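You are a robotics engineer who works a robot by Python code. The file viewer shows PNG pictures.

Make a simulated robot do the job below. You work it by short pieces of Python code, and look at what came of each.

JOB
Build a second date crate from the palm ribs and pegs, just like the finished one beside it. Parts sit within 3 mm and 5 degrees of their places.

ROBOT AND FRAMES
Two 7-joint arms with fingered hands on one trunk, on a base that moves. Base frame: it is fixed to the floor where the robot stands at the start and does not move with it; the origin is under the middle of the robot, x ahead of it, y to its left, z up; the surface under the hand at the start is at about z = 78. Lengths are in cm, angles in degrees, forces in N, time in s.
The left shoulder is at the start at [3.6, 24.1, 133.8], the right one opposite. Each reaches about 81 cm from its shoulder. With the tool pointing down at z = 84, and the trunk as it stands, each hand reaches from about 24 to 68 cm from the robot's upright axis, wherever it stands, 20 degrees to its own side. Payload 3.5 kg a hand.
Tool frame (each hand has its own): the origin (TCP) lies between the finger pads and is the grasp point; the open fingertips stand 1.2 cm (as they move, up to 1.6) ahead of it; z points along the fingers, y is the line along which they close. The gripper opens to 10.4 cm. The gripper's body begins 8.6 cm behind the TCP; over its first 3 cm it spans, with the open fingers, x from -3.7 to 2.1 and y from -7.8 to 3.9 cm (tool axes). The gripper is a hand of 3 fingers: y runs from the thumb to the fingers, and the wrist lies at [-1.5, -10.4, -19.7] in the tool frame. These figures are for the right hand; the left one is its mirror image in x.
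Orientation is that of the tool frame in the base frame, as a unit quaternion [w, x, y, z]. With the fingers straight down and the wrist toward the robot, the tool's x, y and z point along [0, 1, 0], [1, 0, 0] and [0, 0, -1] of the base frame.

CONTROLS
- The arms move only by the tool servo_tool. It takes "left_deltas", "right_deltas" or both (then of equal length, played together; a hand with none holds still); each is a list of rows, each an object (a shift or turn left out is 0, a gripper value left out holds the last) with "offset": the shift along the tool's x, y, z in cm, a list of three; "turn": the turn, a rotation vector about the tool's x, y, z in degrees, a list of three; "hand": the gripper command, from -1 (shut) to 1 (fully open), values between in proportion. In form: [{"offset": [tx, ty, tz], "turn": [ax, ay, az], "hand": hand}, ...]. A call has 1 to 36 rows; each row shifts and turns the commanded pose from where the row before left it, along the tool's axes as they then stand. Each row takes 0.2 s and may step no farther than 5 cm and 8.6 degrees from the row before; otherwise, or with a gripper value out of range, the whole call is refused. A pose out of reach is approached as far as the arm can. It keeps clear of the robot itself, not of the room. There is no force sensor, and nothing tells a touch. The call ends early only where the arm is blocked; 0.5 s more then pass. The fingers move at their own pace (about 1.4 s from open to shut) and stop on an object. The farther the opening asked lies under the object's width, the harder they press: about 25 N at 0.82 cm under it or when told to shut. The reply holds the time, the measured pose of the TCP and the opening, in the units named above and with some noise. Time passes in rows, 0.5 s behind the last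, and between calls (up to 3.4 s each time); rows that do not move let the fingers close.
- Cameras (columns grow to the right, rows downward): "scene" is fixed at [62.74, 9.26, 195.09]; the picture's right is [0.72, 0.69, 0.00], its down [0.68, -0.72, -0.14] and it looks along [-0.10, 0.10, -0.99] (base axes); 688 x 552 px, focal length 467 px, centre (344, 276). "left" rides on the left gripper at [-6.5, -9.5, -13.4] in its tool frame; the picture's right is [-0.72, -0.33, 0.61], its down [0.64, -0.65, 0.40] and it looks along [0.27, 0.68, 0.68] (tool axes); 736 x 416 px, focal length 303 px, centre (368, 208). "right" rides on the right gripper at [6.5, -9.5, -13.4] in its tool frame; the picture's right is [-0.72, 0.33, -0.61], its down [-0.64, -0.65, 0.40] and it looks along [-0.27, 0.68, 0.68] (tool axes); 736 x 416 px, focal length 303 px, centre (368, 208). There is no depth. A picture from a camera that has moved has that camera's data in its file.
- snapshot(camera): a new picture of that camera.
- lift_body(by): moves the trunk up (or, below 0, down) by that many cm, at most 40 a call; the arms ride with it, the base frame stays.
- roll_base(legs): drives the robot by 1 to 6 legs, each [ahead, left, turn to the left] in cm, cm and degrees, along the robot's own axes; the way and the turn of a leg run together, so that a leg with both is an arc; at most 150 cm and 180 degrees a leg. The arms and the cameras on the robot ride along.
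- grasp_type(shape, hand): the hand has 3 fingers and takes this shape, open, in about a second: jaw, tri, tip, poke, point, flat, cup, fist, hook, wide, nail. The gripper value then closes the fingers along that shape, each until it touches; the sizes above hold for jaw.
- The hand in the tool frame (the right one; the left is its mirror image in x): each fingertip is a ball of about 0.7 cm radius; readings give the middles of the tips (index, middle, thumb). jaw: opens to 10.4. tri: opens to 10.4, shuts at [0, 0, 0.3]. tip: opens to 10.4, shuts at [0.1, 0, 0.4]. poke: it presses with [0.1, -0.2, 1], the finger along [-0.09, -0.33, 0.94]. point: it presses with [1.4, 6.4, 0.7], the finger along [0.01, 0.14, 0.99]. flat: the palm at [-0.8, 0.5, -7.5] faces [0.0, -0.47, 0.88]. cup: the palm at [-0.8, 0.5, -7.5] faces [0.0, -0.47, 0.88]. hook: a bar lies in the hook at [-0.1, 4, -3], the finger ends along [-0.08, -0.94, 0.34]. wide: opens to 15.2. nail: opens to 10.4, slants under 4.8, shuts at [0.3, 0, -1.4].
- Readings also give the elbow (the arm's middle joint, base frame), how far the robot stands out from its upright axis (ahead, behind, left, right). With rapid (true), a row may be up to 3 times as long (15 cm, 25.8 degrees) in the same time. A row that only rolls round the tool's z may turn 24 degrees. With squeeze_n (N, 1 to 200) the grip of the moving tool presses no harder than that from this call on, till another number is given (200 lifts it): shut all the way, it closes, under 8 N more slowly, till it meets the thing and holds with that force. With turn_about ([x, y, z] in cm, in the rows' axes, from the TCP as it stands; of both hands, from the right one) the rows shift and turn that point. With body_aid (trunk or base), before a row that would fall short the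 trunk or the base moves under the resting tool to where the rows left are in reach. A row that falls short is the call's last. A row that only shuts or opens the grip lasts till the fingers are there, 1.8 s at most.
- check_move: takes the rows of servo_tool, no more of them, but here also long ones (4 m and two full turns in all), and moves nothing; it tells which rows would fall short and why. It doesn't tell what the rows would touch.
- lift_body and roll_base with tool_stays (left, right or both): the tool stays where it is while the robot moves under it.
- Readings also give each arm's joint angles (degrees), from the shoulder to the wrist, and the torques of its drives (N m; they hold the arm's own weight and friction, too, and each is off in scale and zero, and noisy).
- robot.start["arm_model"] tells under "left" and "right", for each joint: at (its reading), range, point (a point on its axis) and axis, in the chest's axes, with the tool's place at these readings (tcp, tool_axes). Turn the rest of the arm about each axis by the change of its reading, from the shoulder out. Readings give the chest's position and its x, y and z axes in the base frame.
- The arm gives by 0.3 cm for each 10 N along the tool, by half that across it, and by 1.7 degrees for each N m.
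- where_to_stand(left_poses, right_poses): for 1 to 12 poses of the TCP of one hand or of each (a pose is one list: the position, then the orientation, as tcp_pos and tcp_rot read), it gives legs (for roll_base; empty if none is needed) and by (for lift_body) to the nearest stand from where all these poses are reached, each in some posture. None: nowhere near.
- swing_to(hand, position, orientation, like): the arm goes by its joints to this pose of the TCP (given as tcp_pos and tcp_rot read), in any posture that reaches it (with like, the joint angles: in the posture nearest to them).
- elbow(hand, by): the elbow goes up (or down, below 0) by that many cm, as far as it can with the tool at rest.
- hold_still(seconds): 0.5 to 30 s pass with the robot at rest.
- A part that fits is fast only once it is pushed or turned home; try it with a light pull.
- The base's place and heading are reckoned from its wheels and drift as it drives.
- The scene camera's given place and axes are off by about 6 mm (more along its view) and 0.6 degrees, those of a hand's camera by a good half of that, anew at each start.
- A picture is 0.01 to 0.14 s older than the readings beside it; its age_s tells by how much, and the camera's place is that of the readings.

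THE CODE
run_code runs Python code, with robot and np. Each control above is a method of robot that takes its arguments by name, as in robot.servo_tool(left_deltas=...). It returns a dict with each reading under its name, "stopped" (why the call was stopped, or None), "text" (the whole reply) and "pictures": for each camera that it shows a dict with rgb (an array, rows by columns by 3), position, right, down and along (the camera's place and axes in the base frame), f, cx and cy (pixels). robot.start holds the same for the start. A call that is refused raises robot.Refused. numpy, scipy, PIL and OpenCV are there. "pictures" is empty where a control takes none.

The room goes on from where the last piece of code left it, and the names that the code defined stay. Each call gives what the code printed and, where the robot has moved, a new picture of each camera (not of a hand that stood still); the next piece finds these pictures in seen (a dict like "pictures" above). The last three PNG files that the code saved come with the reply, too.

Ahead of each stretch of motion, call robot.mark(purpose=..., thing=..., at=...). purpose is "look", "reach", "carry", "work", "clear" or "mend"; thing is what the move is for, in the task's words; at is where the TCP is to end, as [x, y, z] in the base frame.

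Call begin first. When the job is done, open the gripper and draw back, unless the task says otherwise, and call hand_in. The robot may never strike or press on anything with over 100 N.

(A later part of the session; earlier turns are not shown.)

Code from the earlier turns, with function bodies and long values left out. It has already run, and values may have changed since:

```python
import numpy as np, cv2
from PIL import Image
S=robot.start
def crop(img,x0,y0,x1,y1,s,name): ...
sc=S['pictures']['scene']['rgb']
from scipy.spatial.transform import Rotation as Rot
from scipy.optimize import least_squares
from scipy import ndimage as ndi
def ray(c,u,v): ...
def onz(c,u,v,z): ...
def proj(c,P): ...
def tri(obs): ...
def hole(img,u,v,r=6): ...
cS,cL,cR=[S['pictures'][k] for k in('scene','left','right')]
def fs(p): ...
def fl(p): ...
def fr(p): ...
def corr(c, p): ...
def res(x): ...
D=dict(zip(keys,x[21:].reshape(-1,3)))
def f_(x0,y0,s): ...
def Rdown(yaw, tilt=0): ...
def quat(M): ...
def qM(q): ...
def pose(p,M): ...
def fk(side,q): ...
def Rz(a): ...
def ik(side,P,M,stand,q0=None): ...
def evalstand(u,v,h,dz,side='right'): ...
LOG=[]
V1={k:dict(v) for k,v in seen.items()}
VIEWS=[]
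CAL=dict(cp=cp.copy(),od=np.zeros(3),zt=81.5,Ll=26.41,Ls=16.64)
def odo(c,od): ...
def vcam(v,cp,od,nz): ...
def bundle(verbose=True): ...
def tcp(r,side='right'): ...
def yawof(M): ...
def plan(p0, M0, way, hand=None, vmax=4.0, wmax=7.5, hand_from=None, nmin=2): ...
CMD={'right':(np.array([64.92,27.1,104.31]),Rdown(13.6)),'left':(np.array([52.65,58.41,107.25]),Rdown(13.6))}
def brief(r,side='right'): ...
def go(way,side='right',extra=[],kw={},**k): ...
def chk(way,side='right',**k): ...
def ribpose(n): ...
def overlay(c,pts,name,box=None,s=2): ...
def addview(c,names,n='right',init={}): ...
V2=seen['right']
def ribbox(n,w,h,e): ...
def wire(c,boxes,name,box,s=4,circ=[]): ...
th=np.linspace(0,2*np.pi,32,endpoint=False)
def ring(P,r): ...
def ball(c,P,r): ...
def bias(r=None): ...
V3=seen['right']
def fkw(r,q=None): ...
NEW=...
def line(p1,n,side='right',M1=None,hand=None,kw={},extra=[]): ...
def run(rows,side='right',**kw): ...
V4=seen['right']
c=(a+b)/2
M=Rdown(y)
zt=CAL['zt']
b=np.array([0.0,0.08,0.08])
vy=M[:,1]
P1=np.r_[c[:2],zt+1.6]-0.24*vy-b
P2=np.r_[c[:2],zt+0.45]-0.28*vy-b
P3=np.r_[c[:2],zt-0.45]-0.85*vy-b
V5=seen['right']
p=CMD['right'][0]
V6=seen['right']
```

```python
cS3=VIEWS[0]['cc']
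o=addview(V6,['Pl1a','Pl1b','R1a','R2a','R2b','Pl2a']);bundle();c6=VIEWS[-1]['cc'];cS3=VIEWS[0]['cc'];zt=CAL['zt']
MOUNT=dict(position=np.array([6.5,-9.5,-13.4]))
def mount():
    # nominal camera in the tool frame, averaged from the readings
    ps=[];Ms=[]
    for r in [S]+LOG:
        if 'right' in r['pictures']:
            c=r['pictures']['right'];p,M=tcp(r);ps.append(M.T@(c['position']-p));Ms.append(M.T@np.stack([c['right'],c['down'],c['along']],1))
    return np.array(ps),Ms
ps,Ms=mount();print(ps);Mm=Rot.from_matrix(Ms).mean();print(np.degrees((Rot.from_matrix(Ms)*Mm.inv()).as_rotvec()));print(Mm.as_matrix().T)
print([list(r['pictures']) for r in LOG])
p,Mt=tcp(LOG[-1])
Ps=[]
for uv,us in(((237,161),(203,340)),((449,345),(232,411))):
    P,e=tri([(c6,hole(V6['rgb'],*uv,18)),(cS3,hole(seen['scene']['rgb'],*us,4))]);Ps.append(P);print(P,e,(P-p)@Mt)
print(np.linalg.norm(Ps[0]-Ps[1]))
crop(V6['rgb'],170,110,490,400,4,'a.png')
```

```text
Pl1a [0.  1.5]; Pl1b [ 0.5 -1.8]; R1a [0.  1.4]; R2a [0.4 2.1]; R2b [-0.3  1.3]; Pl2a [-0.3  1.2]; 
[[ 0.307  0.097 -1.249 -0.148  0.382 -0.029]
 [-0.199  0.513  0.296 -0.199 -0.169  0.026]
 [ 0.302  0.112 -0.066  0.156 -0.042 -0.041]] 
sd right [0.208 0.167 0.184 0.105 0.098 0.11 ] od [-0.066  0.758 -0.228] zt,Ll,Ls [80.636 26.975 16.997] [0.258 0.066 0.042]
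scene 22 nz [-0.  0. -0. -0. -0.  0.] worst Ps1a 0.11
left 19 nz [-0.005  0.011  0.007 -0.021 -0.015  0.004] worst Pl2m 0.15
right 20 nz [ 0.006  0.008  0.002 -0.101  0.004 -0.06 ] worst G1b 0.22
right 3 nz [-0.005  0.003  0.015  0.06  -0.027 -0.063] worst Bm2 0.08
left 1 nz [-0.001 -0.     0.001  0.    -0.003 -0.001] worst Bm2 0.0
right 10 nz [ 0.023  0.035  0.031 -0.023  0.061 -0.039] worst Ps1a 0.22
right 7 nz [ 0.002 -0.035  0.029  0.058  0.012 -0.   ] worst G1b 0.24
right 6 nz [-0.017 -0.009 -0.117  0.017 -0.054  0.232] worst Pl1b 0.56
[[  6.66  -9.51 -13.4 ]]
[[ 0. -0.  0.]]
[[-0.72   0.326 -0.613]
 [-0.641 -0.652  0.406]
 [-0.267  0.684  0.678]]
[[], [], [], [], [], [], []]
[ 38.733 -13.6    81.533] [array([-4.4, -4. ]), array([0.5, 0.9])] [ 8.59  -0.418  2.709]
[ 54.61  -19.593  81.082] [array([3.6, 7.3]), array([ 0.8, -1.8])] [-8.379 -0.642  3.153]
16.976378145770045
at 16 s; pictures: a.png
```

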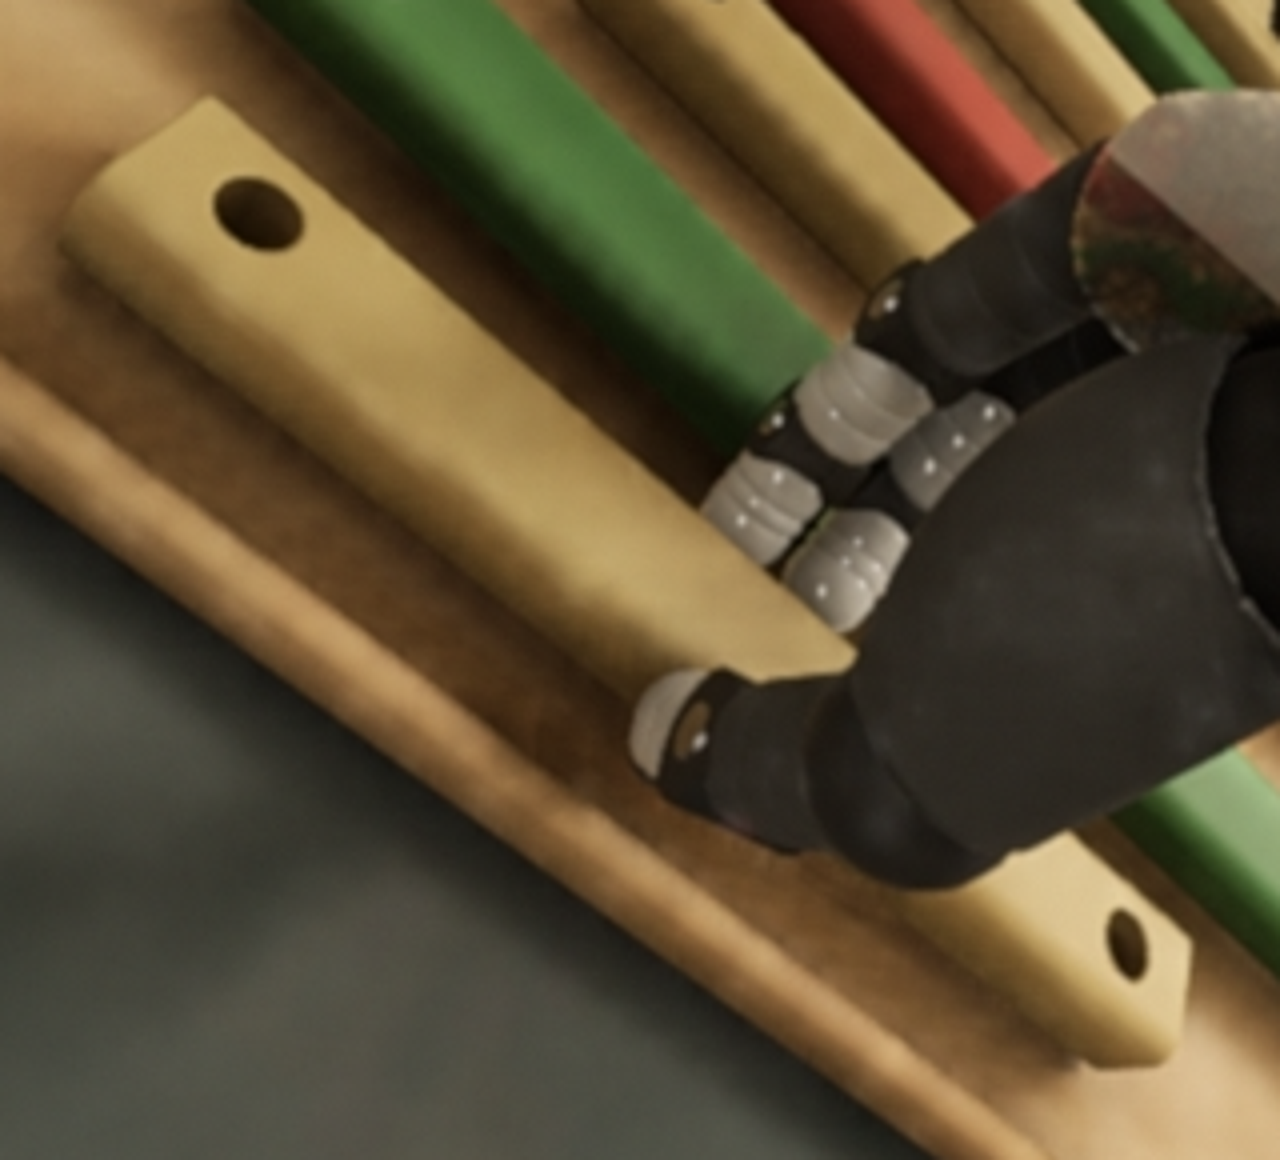

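```python
VIEWS.pop();V6=seen['right']
o=addview(V6,['Pl1a','Pl1b','R1a','R2a','R2b','Pl2a']);bundle();c6=VIEWS[-1]['cc'];cS3=VIEWS[0]['cc'];zt=CAL['zt']
p,Mt=tcp(LOG[-1])
Ps=[]
for uv,us in(((237,161),(203,340)),((449,345),(232,411))):
    P,e=tri([(c6,hole(V6['rgb'],*uv,18)),(cS3,hole(seen['scene']['rgb'],*us,4))]);Ps.append(P);print(P,e,(P-p)@Mt)
print(np.linalg.norm(Ps[0]-Ps[1]))
for c_,r_ in((cR,S),(V1['right'],LOG[0]),(V2,LOG[1]),(V3,LOG[2]),(V4,LOG[3]),(V5,LOG[5]),(V6,LOG[6])):
    p_,M_=tcp(r_);print(M_.T@(c_['position']-p_),M_.T@c_['along'],M_.T@c_['right'])
crop(V6['rgb'],170,110,490,400,4,'a.png')
```

```text
Pl1a [0.5 0.5]; Pl1b [ 8.6 -3.5]; R1a [0.6 0.4]; R2a [0.8 0.7]; R2b [0.5 0.2]; Pl2a [0.5 0.2]; 
[[ 0.261  0.202 -1.116 -0.165  0.357 -0.021]
 [-0.125  0.355  0.293 -0.197 -0.169  0.034]
 [ 0.421  0.139  0.005  0.169 -0.085  0.002]] 
sd right [0.211 0.166 0.185 0.105 0.102 0.112] od [-0.009  0.886 -0.26 ] zt,Ll,Ls [80.734 26.919 16.962] [0.262 0.068 0.043]
scene 22 nz [ 0. -0. -0.  0.  0. -0.] worst Ps1a 0.11
left 19 nz [-0.004  0.01   0.008 -0.024 -0.022  0.006] worst Pl2m 0.15
right 20 nz [ 0.005  0.007 -0.002 -0.105  0.038 -0.088] worst G1b 0.21
right 3 nz [ 0.004  0.005  0.007  0.035  0.01  -0.072] worst Bm2 0.07
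left 1 nz [ 0.001 -0.001 -0.001  0.003  0.004 -0.002] worst Bm2 0.0
right 10 nz [ 0.014  0.006 -0.009 -0.037  0.111 -0.051] worst Ps1a 0.29
right 7 nz [ 0.001 -0.067 -0.017  0.05   0.038  0.001] worst R2a 0.3
right 6 nz [-0.014  0.045  0.021  0.068 -0.646  1.259] worst Pl1b 1.37
[ 39.139 -12.925  84.474] [array([0.7, 0.6]), array([-0.1, -0.2])] [ 8.44   0.361 -0.231]
[ 54.942 -19.253  83.582] [array([1.1, 2.1]), array([ 0.2, -0.6])] [-8.574 -0.204  0.655]
17.046125972378388
[  6.66  -9.51 -13.4 ] [-0.267  0.685  0.678] [-0.72   0.326 -0.613]
[  6.617  -9.668 -13.443] [-0.27   0.684  0.678] [-0.72   0.323 -0.613]
[  6.509  -9.449 -13.385] [-0.268  0.683  0.68 ] [-0.719  0.328 -0.612]
[  6.434  -9.449 -13.307] [-0.268  0.683  0.679] [-0.719  0.327 -0.613]
[  6.536  -9.558 -13.36 ] [-0.271  0.683  0.679] [-0.719  0.326 -0.614]
[  6.439  -9.394 -13.399] [-0.267  0.684  0.679] [-0.719  0.327 -0.613]
[  6.503  -9.424 -13.256] [-0.269  0.685  0.677] [-0.72   0.324 -0.614]
at 16 s; pictures: a.png
```

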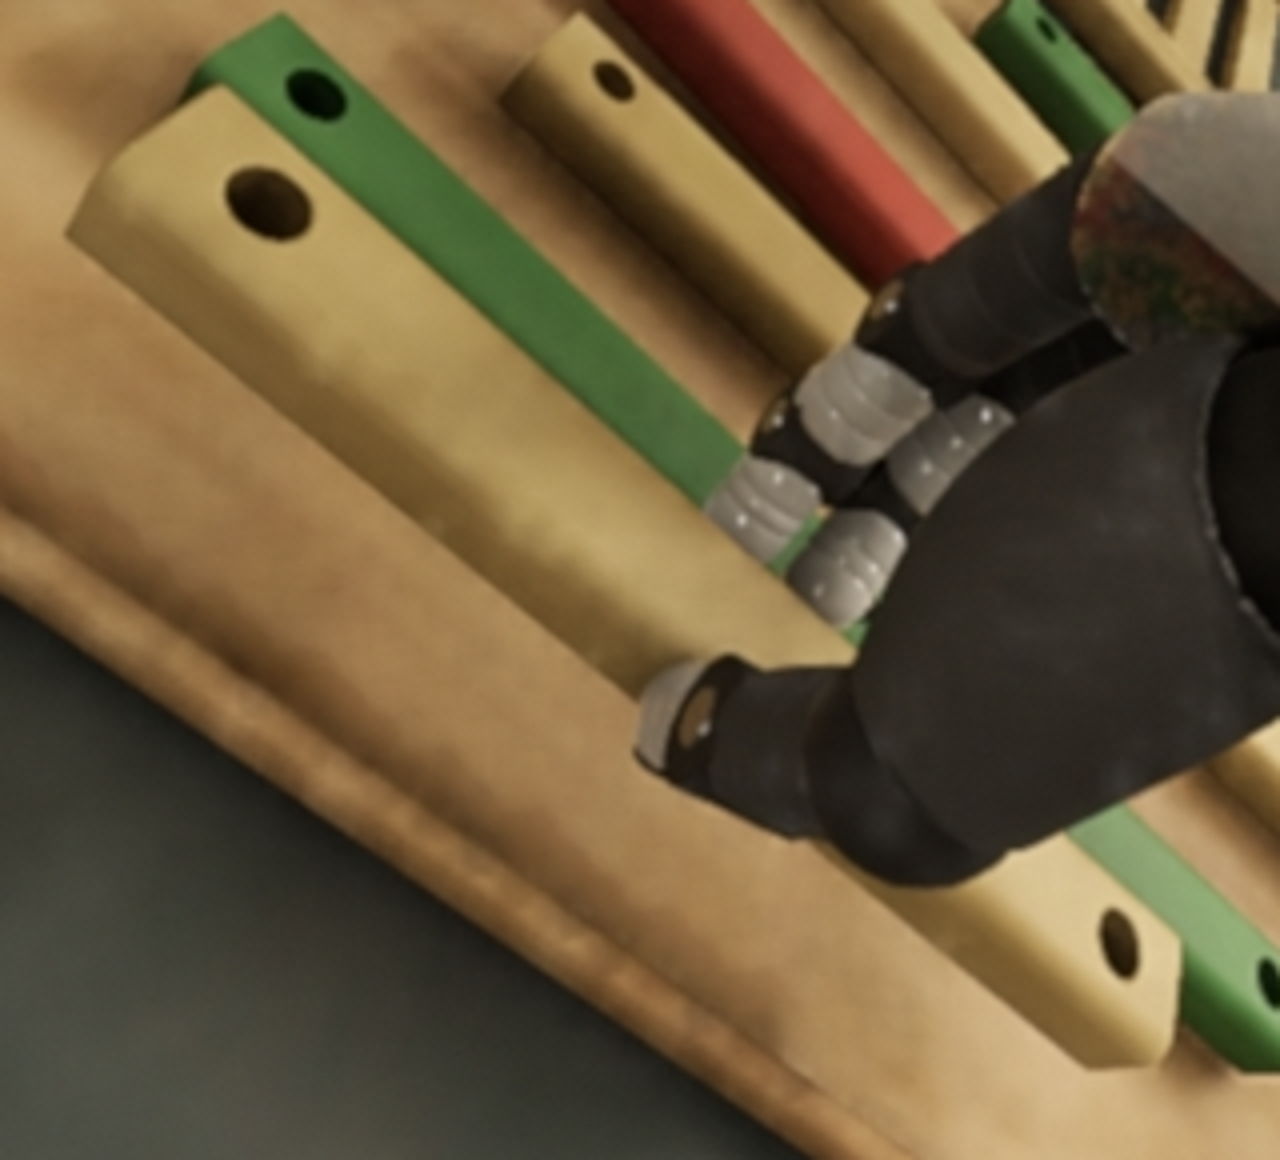

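```python
del VIEWS[-1]['obs']['Pl1b'];bundle();c6=VIEWS[-1]['cc'];c4=VIEWS[-2]['cc'];cS3=VIEWS[0]['cc'];zt=CAL['zt']
def rect(c,O,ex,ey,xr,yr,s=200):
    xs=np.arange(xr[0],xr[1],1/s);ys=np.arange(yr[0],yr[1],1/s)
    P=O+xs[None,:,None]*ex+ys[:,None,None]*ey;uv=proj(c,P).astype(np.float32)
    im=cv2.remap(c['rgb'],uv[...,0],uv[...,1],cv2.INTER_CUBIC)
    return im,xs,ys
def grid(im,xs,ys,st=.5,col=(0,255,255)):
    im=im.copy()
    for x in np.arange(np.ceil(xs[0]/st)*st,xs[-1],st):
        for y in np.arange(np.ceil(ys[0]/st)*st,ys[-1],st):
            cv2.drawMarker(im,(int(np.searchsorted(xs,x-1e-6)),int(np.searchsorted(ys,y-1e-6))),(255,255,255) if abs(x)+abs(y)<1e-6 else col,cv2.MARKER_CROSS,7,1)
    return im
a,b=D['R2a'],D['R2b'];d=(b-a)/np.linalg.norm(b-a);s_=np.cross(d,[0,0,1])
ims=[grid(*rect(c_,a-1.4*d,s_,np.array([0,0,-1.]),(-1.8,1.8),(-.6,2.4),120)) for c_ in(VIEWS[-3]['cc'],c4,c6)]
ims2=[grid(*rect(c_,a,s_,-d,(-1.8,1.8),(-1,2),120)) for c_ in(VIEWS[2]['cc'],VIEWS[1]['cc'],c6)]
Image.fromarray(np.clip(np.vstack([np.hstack(ims)*1.6,np.hstack(ims2)]),0,255).astype(np.uint8)).save('a.png')
```

```text
[[ 0.237  0.109 -1.194 -0.178  0.401 -0.038]
 [-0.165  0.45   0.319 -0.189 -0.158  0.015]
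 [ 0.339  0.1   -0.02   0.125 -0.017 -0.081]] 
sd right [0.21  0.165 0.185 0.104 0.098 0.11 ] od [-0.036  0.809 -0.259] zt,Ll,Ls [80.668 26.958 16.982] [0.26  0.067 0.043]
scene 22 nz [ 0.  0. -0.  0. -0. -0.] worst Ps1a 0.12
left 19 nz [-0.006  0.01   0.009 -0.021 -0.023  0.001] worst Pl2m 0.15
right 20 nz [ 0.01   0.007 -0.005 -0.078 -0.004 -0.035] worst G1b 0.21
right 3 nz [-0.006  0.005  0.018  0.048 -0.028 -0.041] worst Bm2 0.07
left 1 nz [ 0.001 -0.    -0.001  0.001  0.006  0.   ] worst Bm2 0.0
right 10 nz [ 0.025  0.047  0.001 -0.027  0.058  0.013] worst Ps1a 0.22
right 7 nz [ 0.002 -0.025  0.     0.06   0.021  0.037] worst Pl2a 0.19
right 5 nz [-0.022 -0.029 -0.016  0.009 -0.048  0.016] worst R2a 0.26
at 16 s; pictures: a.png
```

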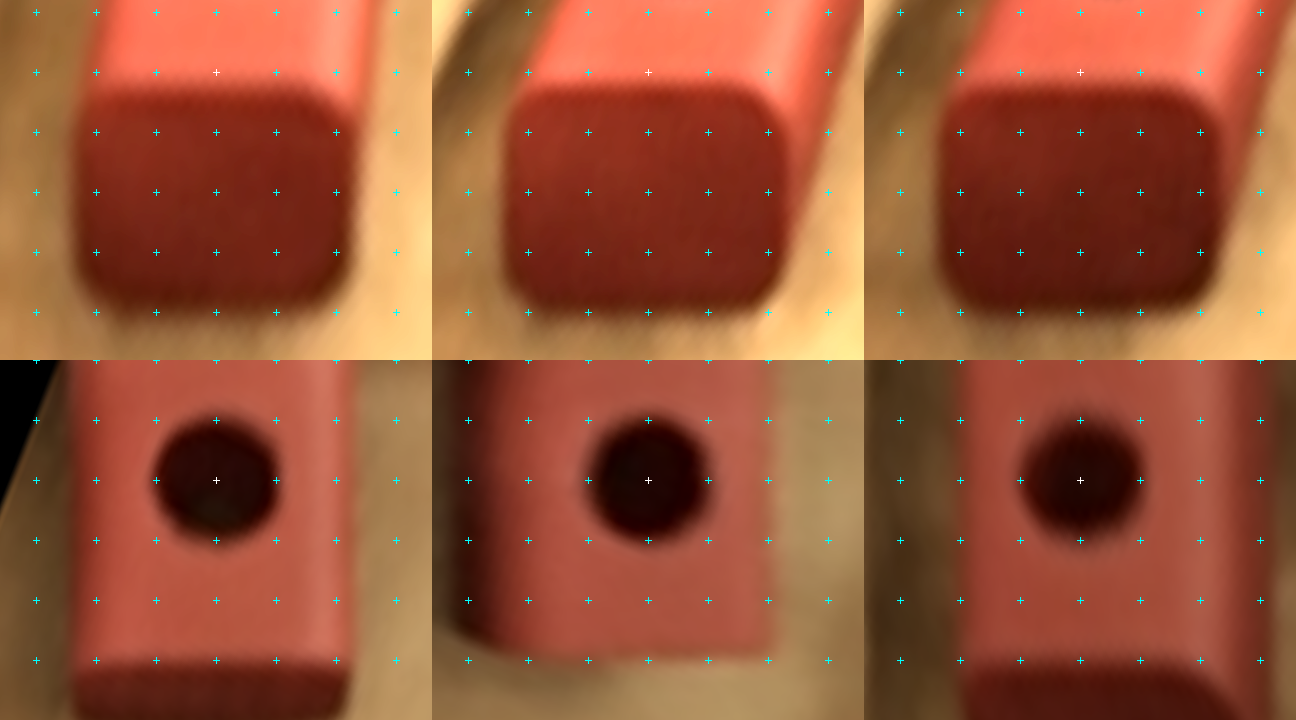

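```python
RW,RH,RR,RE,HR=2.38,1.9,0.5,1.5,0.54
def lin(img):return (img.astype(np.float32)/255)**2.2
def samp(im,uv):return cv2.remap(im,uv[...,0].astype(np.float32),uv[...,1].astype(np.float32),cv2.INTER_CUBIC)
def edges(img,uv,nrm,rng,thr=4):
    t=np.arange(-rng-1,rng+1.01,.25);Q=uv[:,None,:]+t[None,:,None]*nrm[:,None,:]
    I=samp(img.astype(np.float32),Q);g=np.linalg.norm(ndi.gaussian_filter1d(I,2.5,axis=1,order=1,mode='nearest'),axis=2)*4
    g2=g.copy();g2[:,:4]=0;g2[:,-4:]=0;k=g2.argmax(1);i=np.arange(len(k));y0,y1,y2=g[i,k-1],g[i,k],g[i,np.minimum(k+1,len(t)-1)]
    dt=np.clip(.5*(y0-y2)/(y0-2*y1+y2-1e-9),-1,1)
    ok=(y1>thr)&(y1>=y0)&(y1>=y2)&(uv[:,0]>3)&(uv[:,1]>3)&(uv[:,0]<img.shape[1]-4)&(uv[:,1]<img.shape[0]-4)
    return uv+(t[k]+dt*.25)[:,None]*nrm,ok
def ribmodel(c,O,M,Lh,xs_list,holes):
    # rib frame: origin at middle of the top face, x along, z down (like the tool); returns 3D points and tangents
    cl=M.T@(c['position']-O);P=[];Tn=[]
    for hx in holes:
        P.append(np.c_[hx+HR*np.cos(th),HR*np.sin(th),0*th]);Tn.append(np.c_[-np.sin(th),np.cos(th),0*th])
    cs=np.array([(sy*(RW/2-RR),RH/2+sz*(RH/2-RR)) for sy in(1,-1) for sz in(1,-1)])
    dv=cs-cl[1:];ang=np.arctan2(dv[:,0],dv[:,1]);da=np.arcsin(RR/np.linalg.norm(dv,axis=1))
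    for sg,xs in zip((1,-1),xs_list):
        k=np.argmax(sg*(ang+sg*da));a=ang[k]+sg*da[k];pt=cs[k]+sg*RR*np.array([np.cos(a),-np.sin(a)])
        P.append(np.c_[xs,0*xs+pt[0],0*xs+pt[1]]);Tn.append(np.c_[0*xs+1,0*xs,0*xs])
    P=np.vstack(P)@M.T+O;Tn=np.vstack(Tn)@M.T
    uv=proj(c,P);tv=proj(c,P+.01*Tn)-uv;tv/=np.linalg.norm(tv,axis=1)[:,None]
    return uv,np.c_[tv[:,1],-tv[:,0]]
def fitrib(c,O,M,Lh,xs_list,holes=None,extra=None,name=None,box=None,rngs=(4,2.5,1.5,1.5),s=4):
    holes=holes or(Lh/2,-Lh/2)
    for rng in rngs:
        uv,nr=ribmodel(c,O,M,Lh,xs_list,holes);E,ok=edges(c['rgb'],uv,nr,rng)
        def f(x):
            M2=M@Rot.from_rotvec(np.radians(x[3:])).as_matrix();O2=O+M@x[:3]
            u,_=ribmodel(c,O2,M2,Lh,xs_list,holes);r=[(((u-E)*nr).sum(1)/.3)[ok],x/[3,3,3,30,30,30]]
            for cc,hx,uvs,sg in(extra or[]):r.append((proj(cc,O2+M2[:,0]*hx)-uvs)/sg)
            return np.concatenate(r)
        so=least_squares(f,np.zeros(6),loss='cauchy');x=so.x
        O=O+M@x[:3];M=M@Rot.from_rotvec(np.radians(x[3:])).as_matrix()
    sd=np.sqrt(np.diag(np.linalg.inv(so.jac.T@so.jac)))
    if name:
        uv,_=ribmodel(c,O,M,Lh,xs_list,holes);x0,y0,x1,y1=box;im=cv2.resize(c['rgb'][y0:y1,x0:x1],None,fx=s,fy=s,interpolation=cv2.INTER_CUBIC).copy()
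        for q,col in((E[ok],(255,0,255)),(uv,(0,255,255))):
            for u in q:cv2.circle(im,tuple(np.round((u-[x0,y0]+.5)*s-.5).astype(int).tolist()),1,col,-1)
        Image.fromarray(im).save(name)
    return O,M,sd,np.median(np.abs(f(x*0)[:ok.sum()]))*.3
# camera in the tool frame (nominal mount + calibration)
NM=np.array([[-0.7197,0.3260,-0.6130],[-0.6405,-0.6525,0.4050],[-0.2680,0.6840,0.6785]])
def toolcam(rgb):
    return corr(dict(position=np.array([6.52,-9.49,-13.38]),right=NM[0],down=NM[1],along=NM[2],f=303.3,cx=368.,cy=208.,rgb=rgb),CAL['cp'][2])
XS_S=[np.r_[np.linspace(2.5,9.3,20),np.linspace(-9.5,-7.5,8)],np.r_[np.linspace(3,9.5,20),np.linspace(-9.5,-8.3,6)]]
for nm,Vv in(('a',V5),('b',V6)):
    O,M_,sd,e=fitrib(toolcam(Vv['rgb']),np.array([0,0,-.15]),np.eye(3),17,XS_S,name=nm+'.png',box=(170,110,490,400),rngs=(6,4,2.5,1.5,1.5))
    print(O,np.degrees(Rot.from_matrix(M_).as_rotvec()),sd,e)
```

```text
[-0.106  0.017 -0.148] [1.855 1.225 0.291] [0.008 0.015 0.019 0.297 0.167 0.122] 0.1769181162206443
[-0.129  0.04  -0.211] [3.481 2.877 0.097] [0.011 0.014 0.016 0.293 0.128 0.104] 0.16736716424692205
at 16 s; pictures: a.png, b.png
```

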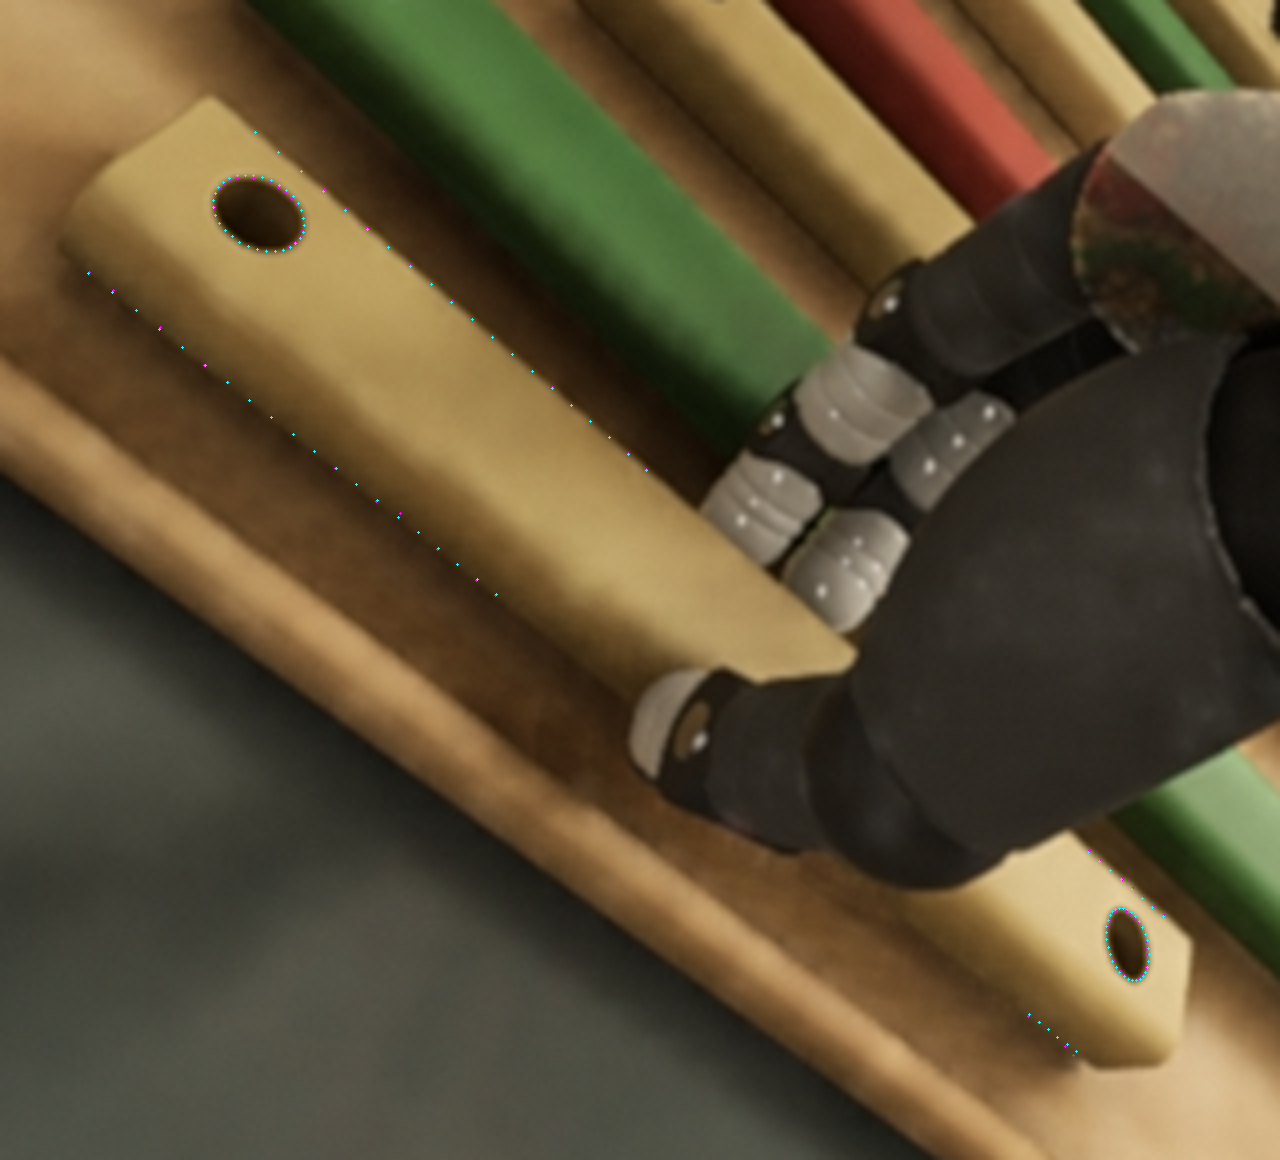

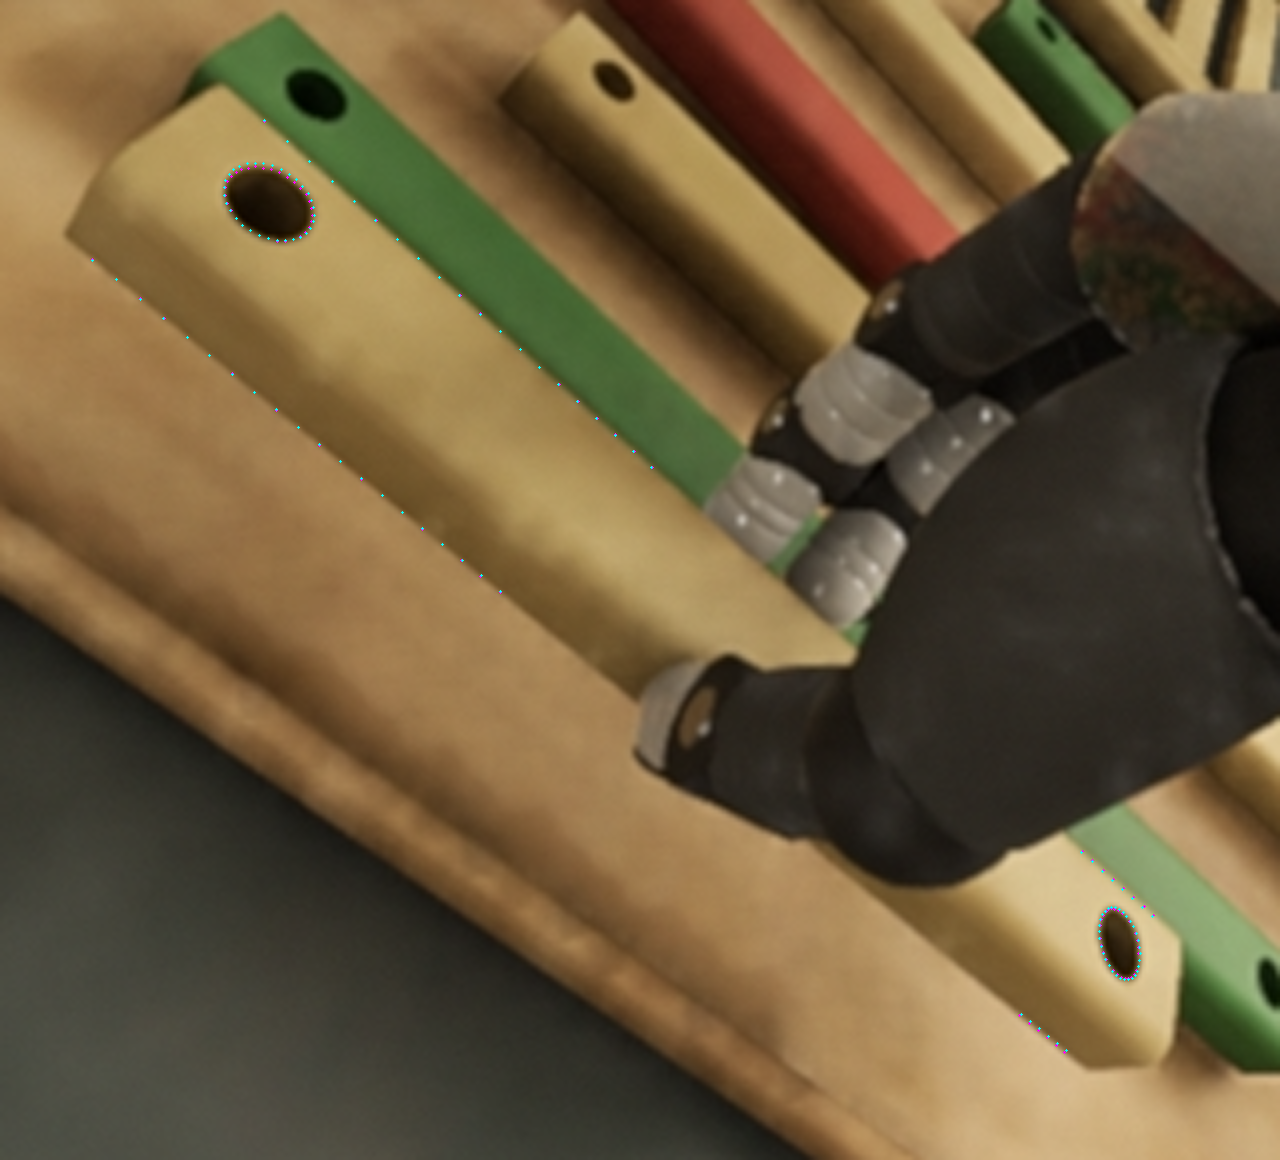

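```python
for vv,a,b in((VIEWS[-2]['cc'],NEW['Ps1a'],NEW['Ps1b']),(VIEWS[-3]['cc'],D['Ps1a'],D['Ps1b'])):
    M0=Rdown(np.degrees(np.arctan2(*(b-a)[1::-1]))+90);O0=(a+b)/2
    O,M_,sd,e=fitrib(vv,O0,M0,17,XS_S);print('flat',O-O0,O[2],np.degrees(Rot.from_matrix(M0.T@M_).as_rotvec()),e)
p,Mt=tcp(LOG[-1])
ex=[(cS3,8.5,hole(seen['scene']['rgb'],203,340,4),.1),(cS3,-8.5,hole(seen['scene']['rgb'],232,411,4),.1)]
for e_ in(None,ex):
    O,M_,sd,e=fitrib(c6,p+Mt@[-.13,.04,-.2],Mt@Rot.from_rotvec(np.radians([3.4,2.8,0])).as_matrix(),17,XS_S,extra=e_);print(Mt.T@(O-p),np.degrees(Rot.from_matrix(Mt.T@M_).as_rotvec()),[proj(cc,O+M_[:,0]*hx)-uv for cc,hx,uv,_ in ex])
def basef():
    m=(D['Bm1']+D['Bm2'])/2;v=D['Bm2']-D['Bm1'];v[2]=0;v/=np.linalg.norm(v);u=np.cross(v,[0,0,1]);return m,u,v
m,u,v=basef();print(m,np.degrees(np.arctan2(u[1],u[0])))
POST={n:m+u*su*13.5+v*sv*8.5 for n,su,sv in(('nr',-1,-1),('nl',-1,1),('fr',1,-1),('fl',1,1))};print(POST)
def postrings(P,H=9.4,r=.45):return [ring(P,r),ring(P+[0,0,4],r),ring(P+[0,0,H-1],r),ring(P+[0,0,H],.2)]
rs=sum([postrings(P) for P in POST.values()],[])
wire(VIEWS[1]['cc'],[],'a.png',(350,120,450,320),6,rs)
wire(VIEWS[3]['cc'],[],'b.png',(270,195,410,365),7,rs)
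wire(VIEWS[0]['cc'],[],'c.png',(320,210,460,370),7,rs)
```

```text
flat [ 0.094 -0.055  0.19 ] 80.8054384755143 [ 1.297  1.337 -0.884] 0.16478726077741057
flat [ 0.03  -0.006  0.064] 80.73140979379993 [ 2.549  0.858 -0.338] 0.16791332505884188
[-0.113  0.119 -0.107] [3.42  2.888 0.142] [array([-1.068,  0.535]), array([ 1.172, -0.8  ])]
[-0.111  0.12  -0.105] [3.414 2.856 0.167] [array([-1.042,  0.516]), array([ 1.158, -0.802])]
[62.868 26.499 80.09 ] -21.04103812043348
{'nr': array([47.217, 23.413, 80.09 ]), 'nl': array([53.32 , 39.279, 80.09 ]), 'fr': array([72.416, 13.719, 80.09 ]), 'fl': array([78.52 , 29.585, 80.09 ])}
at 16 s; pictures: a.png, b.png, c.png
```

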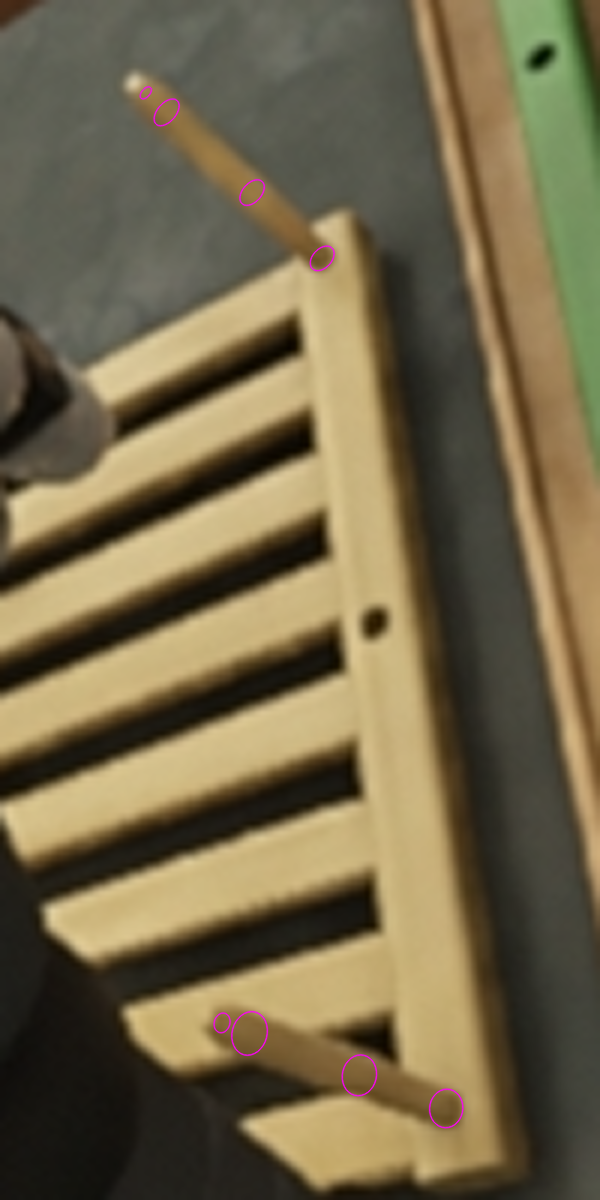

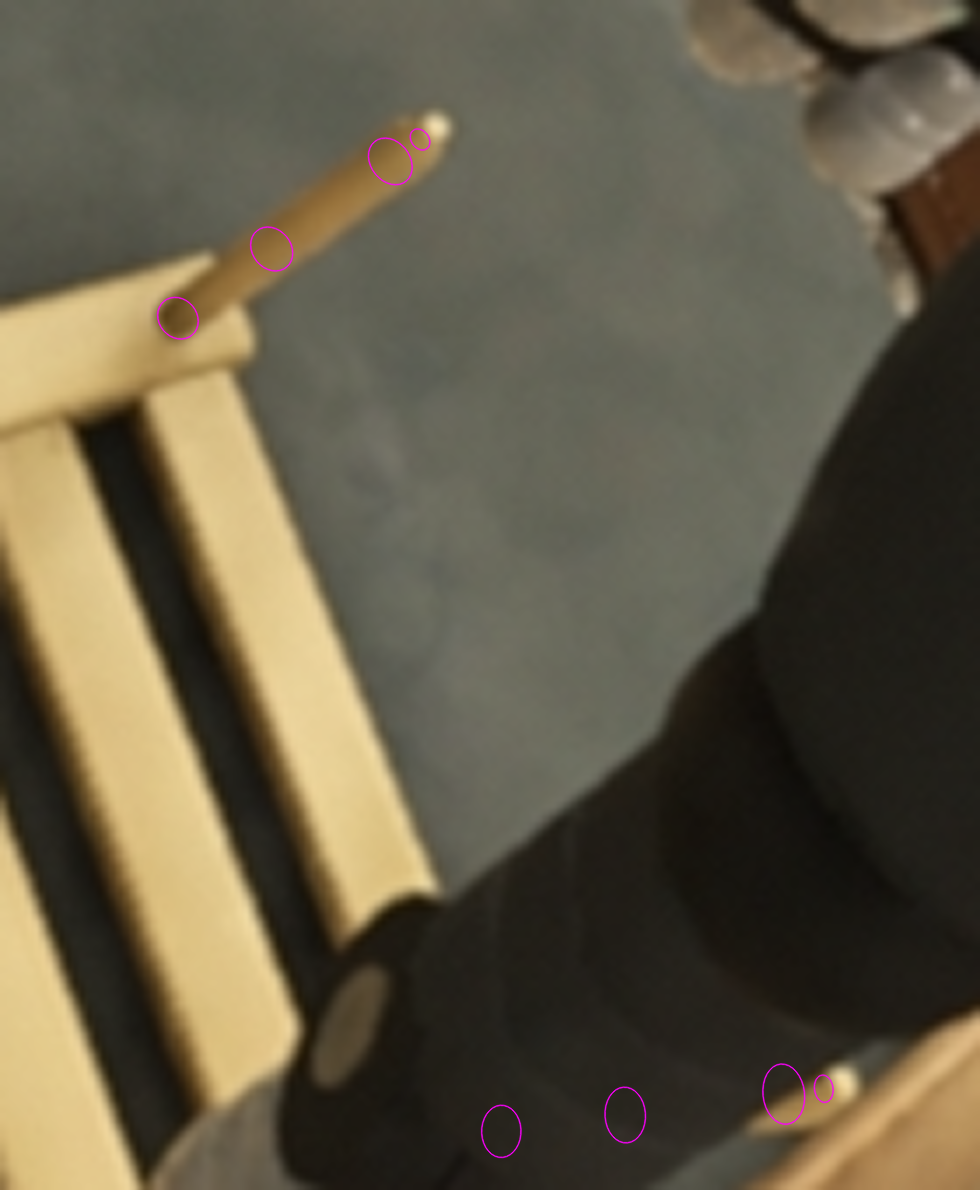

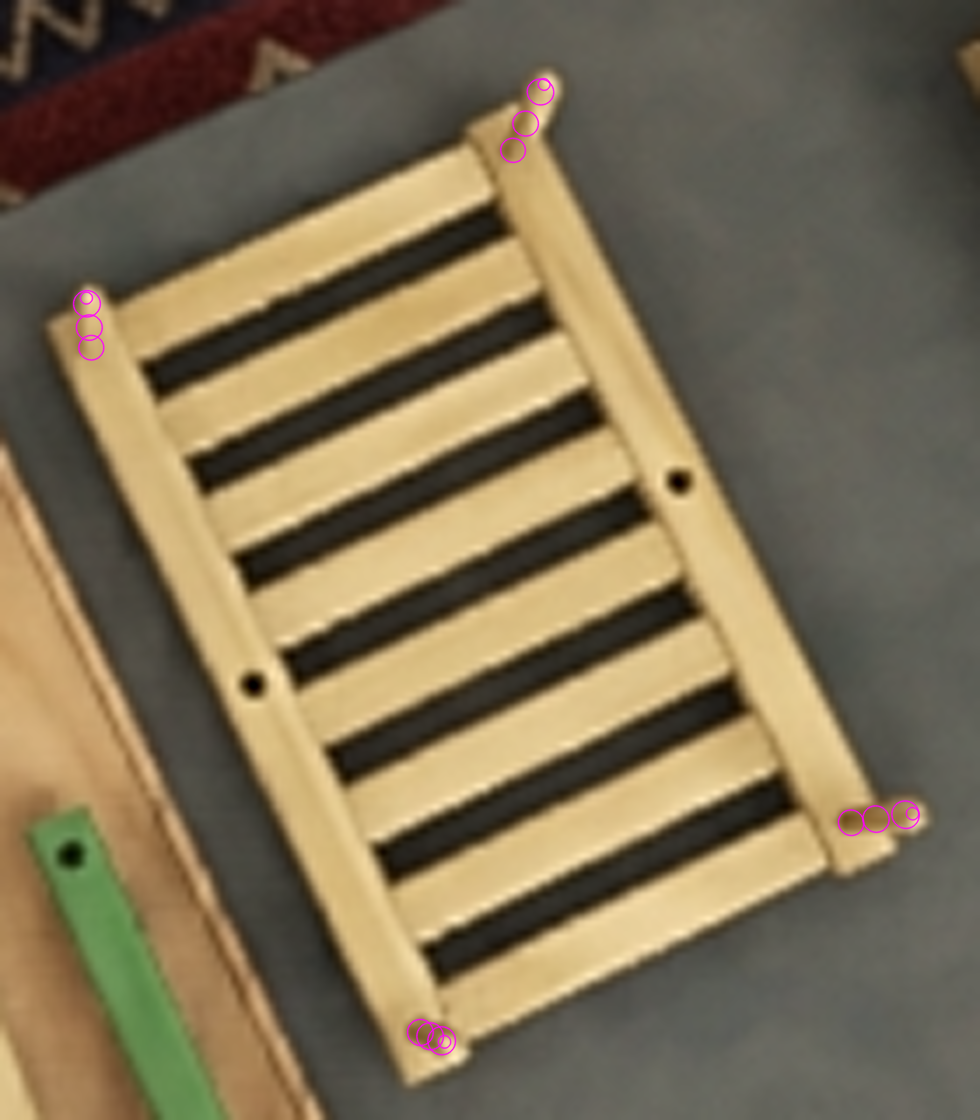

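```python
def holefit(c,P,M=np.eye(3),r0=None,rngs=(3,2,1.5),start=None,arc=None):
    P3=P+HR*(np.outer(np.cos(th),M[:,0])+np.outer(np.sin(th),M[:,1]));uv=proj(c,P3);c0=proj(c,P)
    t=np.roll(uv,-1,0)-np.roll(uv,1,0);t/=np.linalg.norm(t,axis=1)[:,None];nr=np.c_[t[:,1],-t[:,0]]
    nr*=np.sign(((uv-c0)*nr).sum(1))[:,None]
    x=np.zeros(3)
    if start is not None:x[:2]=np.array(start)-c0
    for rng in rngs:
        E,ok=edges(c['rgb'],uv+x[:2]+x[2]*nr,nr,rng)
        if arc is not None:ok&=arc
        x=least_squares(lambda x:(((uv+x[:2]-E)*nr).sum(1)+x[2])[ok]/.2,x,loss='cauchy').x
    return c0+x[:2],x[2]
def midline(c,O,M,xs):
    uv,nr=ribmodel(c,O,M,17,[xs,xs],[]);E,ok=edges(c['rgb'],uv,nr,2.5);n=len(xs)
    return E[:n],E[n:],nr[:n],nr[n:],ok[:n]&ok[n:]
def heldpose(c,O,M,Lh,scene=None,xs=None,pitch=None,verbose=True):
    hs=[]
    for hx in(Lh/2,-Lh/2):
        uv=proj(c,O+M[:,0]*hx)
        if uv[0]>730 or uv[1]>408:hs.append(None);continue
        st=hole(c['rgb'],*uv,int(303*.55/((O+M[:,0]*hx-c['position'])@c['along'])*1.9+2))
        hs.append(holefit(c,O+M[:,0]*hx,M,start=st)[0])
    ss=[None,None]
    if scene is not None:
        for i,hx in enumerate((Lh/2,-Lh/2)):
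            if scene[1][i]:ss[i]=hole(scene[0]['rgb'],*proj(scene[0],O+M[:,0]*hx),4)
    xs=np.linspace(Lh/2-5,Lh/2+.7,14) if xs is None else xs
    for it in range(3):
        E1,E2,n1,n2,ok=midline(c,O,M,xs)
        def f(x):
            M2=M@Rot.from_rotvec(np.radians(x[3:])).as_matrix();O2=O+M@x[:3];r=[x/[3,3,3,10,10,10]]
            for i,hx in enumerate((Lh/2,-Lh/2)):
                if hs[i] is not None:r.append((proj(c,O2+M2[:,0]*hx)-hs[i])/.2)
                if ss[i] is not None:r.append((proj(scene[0],O2+M2[:,0]*hx)-ss[i])/.2)
            u,_=ribmodel(c,O2,M2,Lh,[xs,xs],[]);n=len(xs)
            dd=(((u[:n]-E1)*n1).sum(1)+((u[n:]-E2)*n2).sum(1))[ok]/2
            if ok.sum()>3:r.append([np.median(dd)/.3])
            return np.concatenate(r)
        so=least_squares(f,np.zeros(6));x=so.x;O=O+M@x[:3];M=M@Rot.from_rotvec(np.radians(x[3:])).as_matrix()
    if verbose:print('  res',np.round(so.fun[6:]*.2,2),'nmid',ok.sum(),'sd',np.round(np.sqrt(np.diag(np.linalg.inv(so.jac.T@so.jac))),2))
    return O,M
def rv(M):return np.degrees(Rot.from_matrix(M).as_rotvec())
def scam(rgb):d=dict(VIEWS[0]['cc']);d['rgb']=rgb;return d
# redo the close hand-camera holes with edge fits
for vw in VIEWS:
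    if vw['n']=='scene':continue
    for k in vw['obs']:
        if 303*.55/((D[k]-vw['cc']['position'])@vw['cc']['along'])>4.5:
            h,dr=holefit(vw['cc'],D[k],start=vw['obs'][k],rngs=(2,1.5));
            if np.linalg.norm(h-vw['obs'][k])<1:vw['obs'][k]=h
bundle();c6=VIEWS[-1]['cc'];zt=CAL['zt']
a,b=D['Ps1a'],D['Ps1b'];M0=Rdown(ribpose('Ps1')[1]);O0=(a+b)/2
O,M_=heldpose(VIEWS[-3]['cc'],O0,M0,17,(scam(sc),(1,1)));print('flat',O-O0,rv(M0.T@M_))
O,M_=heldpose(c6,p+Mt@[-.13,.04,-.2],Mt@Rot.from_rotvec(np.radians([3.4,2,1])).as_matrix(),17,(scam(seen['scene']['rgb']),(1,1)));print(Mt.T@(O-p),rv(Mt.T@M_))
GR=(Mt.T@(O-p),Mt.T@M_)
```

```text
[[ 0.219  0.095 -1.18  -0.195  0.409 -0.031]
 [-0.158  0.43   0.314 -0.189 -0.166  0.023]
 [ 0.331  0.101 -0.022  0.125  0.009 -0.073]] 
sd right [0.208 0.165 0.185 0.104 0.098 0.11 ] od [-0.035  0.83  -0.268] zt,Ll,Ls [80.677 26.953 16.977] [0.259 0.067 0.042]
scene 22 nz [-0.  0. -0. -0. -0.  0.] worst G1a 0.12
left 19 nz [-0.005  0.01   0.009 -0.021 -0.023  0.002] worst Pl2m 0.15
right 20 nz [ 0.01   0.005 -0.006 -0.081 -0.003 -0.038] worst G1b 0.21
right 3 nz [-0.006  0.006  0.018  0.051 -0.033 -0.05 ] worst Bm2 0.08
left 1 nz [ 0.001 -0.    -0.001  0.001  0.005  0.   ] worst Bm2 0.0
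right 10 nz [ 0.023  0.05   0.    -0.024  0.056  0.019] worst Ps1a 0.22
right 7 nz [ 0.002 -0.025  0.003  0.061  0.023  0.041] worst G1a 0.12
right 5 nz [-0.021 -0.03  -0.016  0.005 -0.041  0.019] worst R2a 0.26
  res [-0.03 -0.01 -0.01 -0.1   0.02  0.04  0.14  0.07  0.  ] nmid 14 sd [0.01 0.02 0.04 1.36 0.27 0.13]
flat [ 0.016  0.001 -0.006] [ 2.06   0.277 -0.047]
  res [-0.09 -0.07  0.08 -0.05  0.14  0.34  0.82 -0.76 -0.  ] nmid 14 sd [0.01 0.02 0.02 1.25 0.18 0.14]
[-0.072  0.199  0.032] [2.825 1.618 1.13 ]
at 16 s; pictures: none, as the robot has not moved
```

```python
GR=(np.array([-0.1,0.12,-0.05]),Rot.from_rotvec(np.radians([1.3,1.8,0.8])).as_matrix())
m,u,v=basef();BY=np.degrees(np.arctan2(u[1],u[0]))
POST={n:m+u*su*CAL['Ll']/2+v*sv*CAL['Ls']/2 for n,su,sv in(('nr',-1,-1),('nl',-1,1),('fr',1,-1),('fl',1,1))}
def handfor(O,Mr):
    Mh=Mr@GR[1].T;return np.array(O)-Mh@GR[0],Mh
tgt=(POST['nr']+POST['nl'])/2;Mr=Rdown(BY)
ph,Mh=handfor(np.r_[tgt[:2],93.2],Mr)
way=[(np.array([47.5,-8,91.]),Rdown(58)),(np.array([49.5,12,95.5]),Rdown(15)),(ph+[0,-3,2],Rot.from_rotvec([0,0,.08]).as_matrix()@Mh),(ph,Mh)]
chk(way,vmax=3.6)
```

```text
17 right hand would fall short: row 10, 11, 12, 13, 14, 15, 16 (row 10: joint 4 at its end (1 is at the shoulder); short by 0.9 cm and 2.0 degrees; another posture of the arm reaches the last pose; with body_aid the robot looks for a place from which the rows are in reach)
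right fingertips at the last pose, as now bent (base frame): [[51.9, 31.4, 92.8], [51.3, 29.8, 93.0], [48.5, 32.0, 92.9]]
at 16 s; pictures: scene
```

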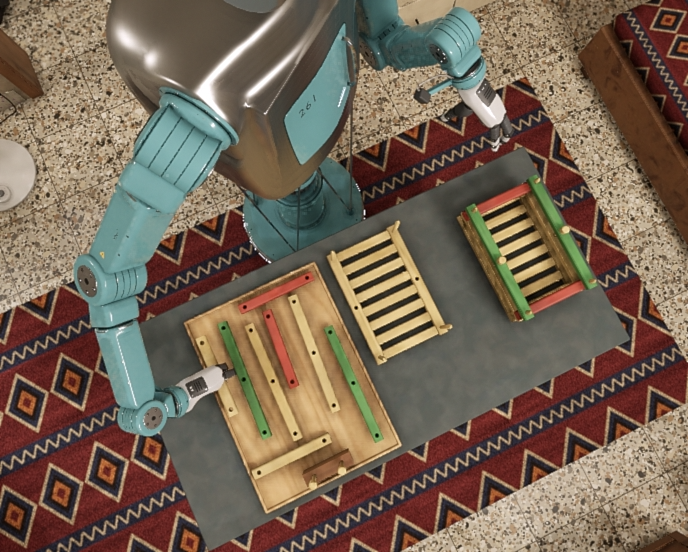

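```python
way=[(np.array([51,-9,91.]),Rdown(60)),(np.array([57,10,95.]),Rdown(22)),(np.array([54.5,25,95.]),Rdown(-10)),(ph,Mh)]
chk(way,vmax=3.6)
chk(way+[(ph-[0,0,11],Mh)],vmax=3.6)
```

```text
18 right hand would fall short: row 17 (row 17: the arm would meet the robot's body; short by 0.7 cm and 1.0 degrees; another posture of the arm reaches the last pose; with body_aid the robot looks for a place from which the rows are in reach)
right fingertips at the last pose, as now bent (base frame): [[51.9, 31.4, 92.8], [51.3, 29.9, 92.9], [48.6, 32.0, 92.9]]
21 right hand would fall short: row 17 (row 17: the arm would meet the robot's body; short by 1.8 cm and 2.0 degrees; another posture of the arm reaches the last pose; with body_aid the robot looks for a place from which the rows are in reach)
right fingertips at the last pose, as now bent (base frame): [[51.9, 31.4, 81.8], [51.3, 29.8, 81.9], [48.6, 32.0, 81.9]]
at 16 s; pictures: scene
```

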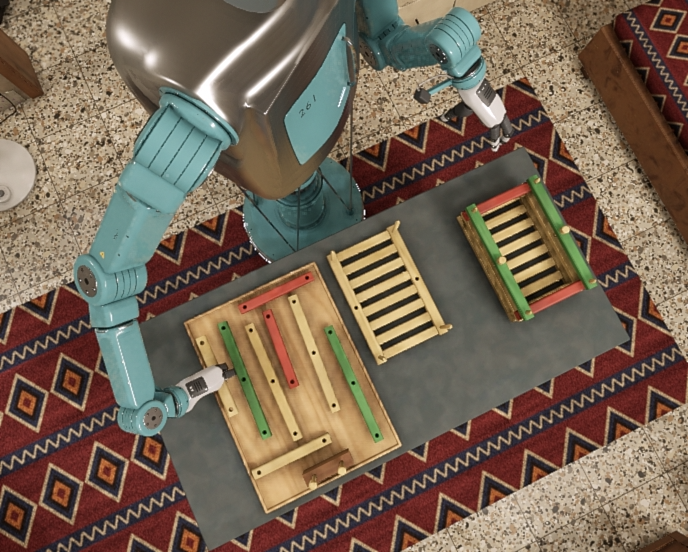

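```python
def chkraw(way):
    p,M=CMD['right'];rows=[]
    for pn,Mn in way:
        pn=np.array(pn,float);rows.append(dict(offset=(M.T@(pn-p)).tolist(),turn=rv(M.T@Mn).tolist()));p,M=pn,Mn
    print(robot.check_move(right_deltas=rows)['text'].split('\n')[0])
far=(POST['fr']+POST['fl'])/2;near=(POST['nr']+POST['nl'])/2
def at(P,z):return np.r_[P[:2],z]
phf,Mh=handfor(at(far,93.2),Mr);c2_,y2=ribpose('Ps2')
w1=[(np.array([52,-10,91.]),Rdown(58)),(np.array([66,8,95.5]),Rdown(10)),(phf,Mh),(phf-[0,0,11],Mh),(phf,Mh)]
chkraw(w1)
w2=w1+[(at(c2_,93),Rdown(y2)),(at(c2_,80),Rdown(y2)),(at(c2_,94),Rdown(y2)),(at(near,94),Mr),(at(near,93),Mr),(at(near,90),Mr),(at(near,86),Mr),(at(near,81.5),Mr),(at(near,93),Mr)]
chkraw(w2)
for dy in(-1,1,2):
    chkraw(w1+[(at(c2_,93),Rdown(y2)),(at(c2_,80),Rdown(y2)),(at(c2_,94),Rdown(y2)),(at(near+v*dy-u*dy,94),Mr),(at(near+v*dy-u*dy,81.5),Mr)])
```

```text
every row is in reach
every row is in reach
every row is in reach
every row is in reach
right hand would fall short: row 9 (row 9: the arm would meet the robot's body; short by 1.0 cm and 0.0 degrees; another posture of the arm reaches the last pose; with body_aid the robot looks for a place from which the rows are in reach)
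at 16 s; pictures: scene
```

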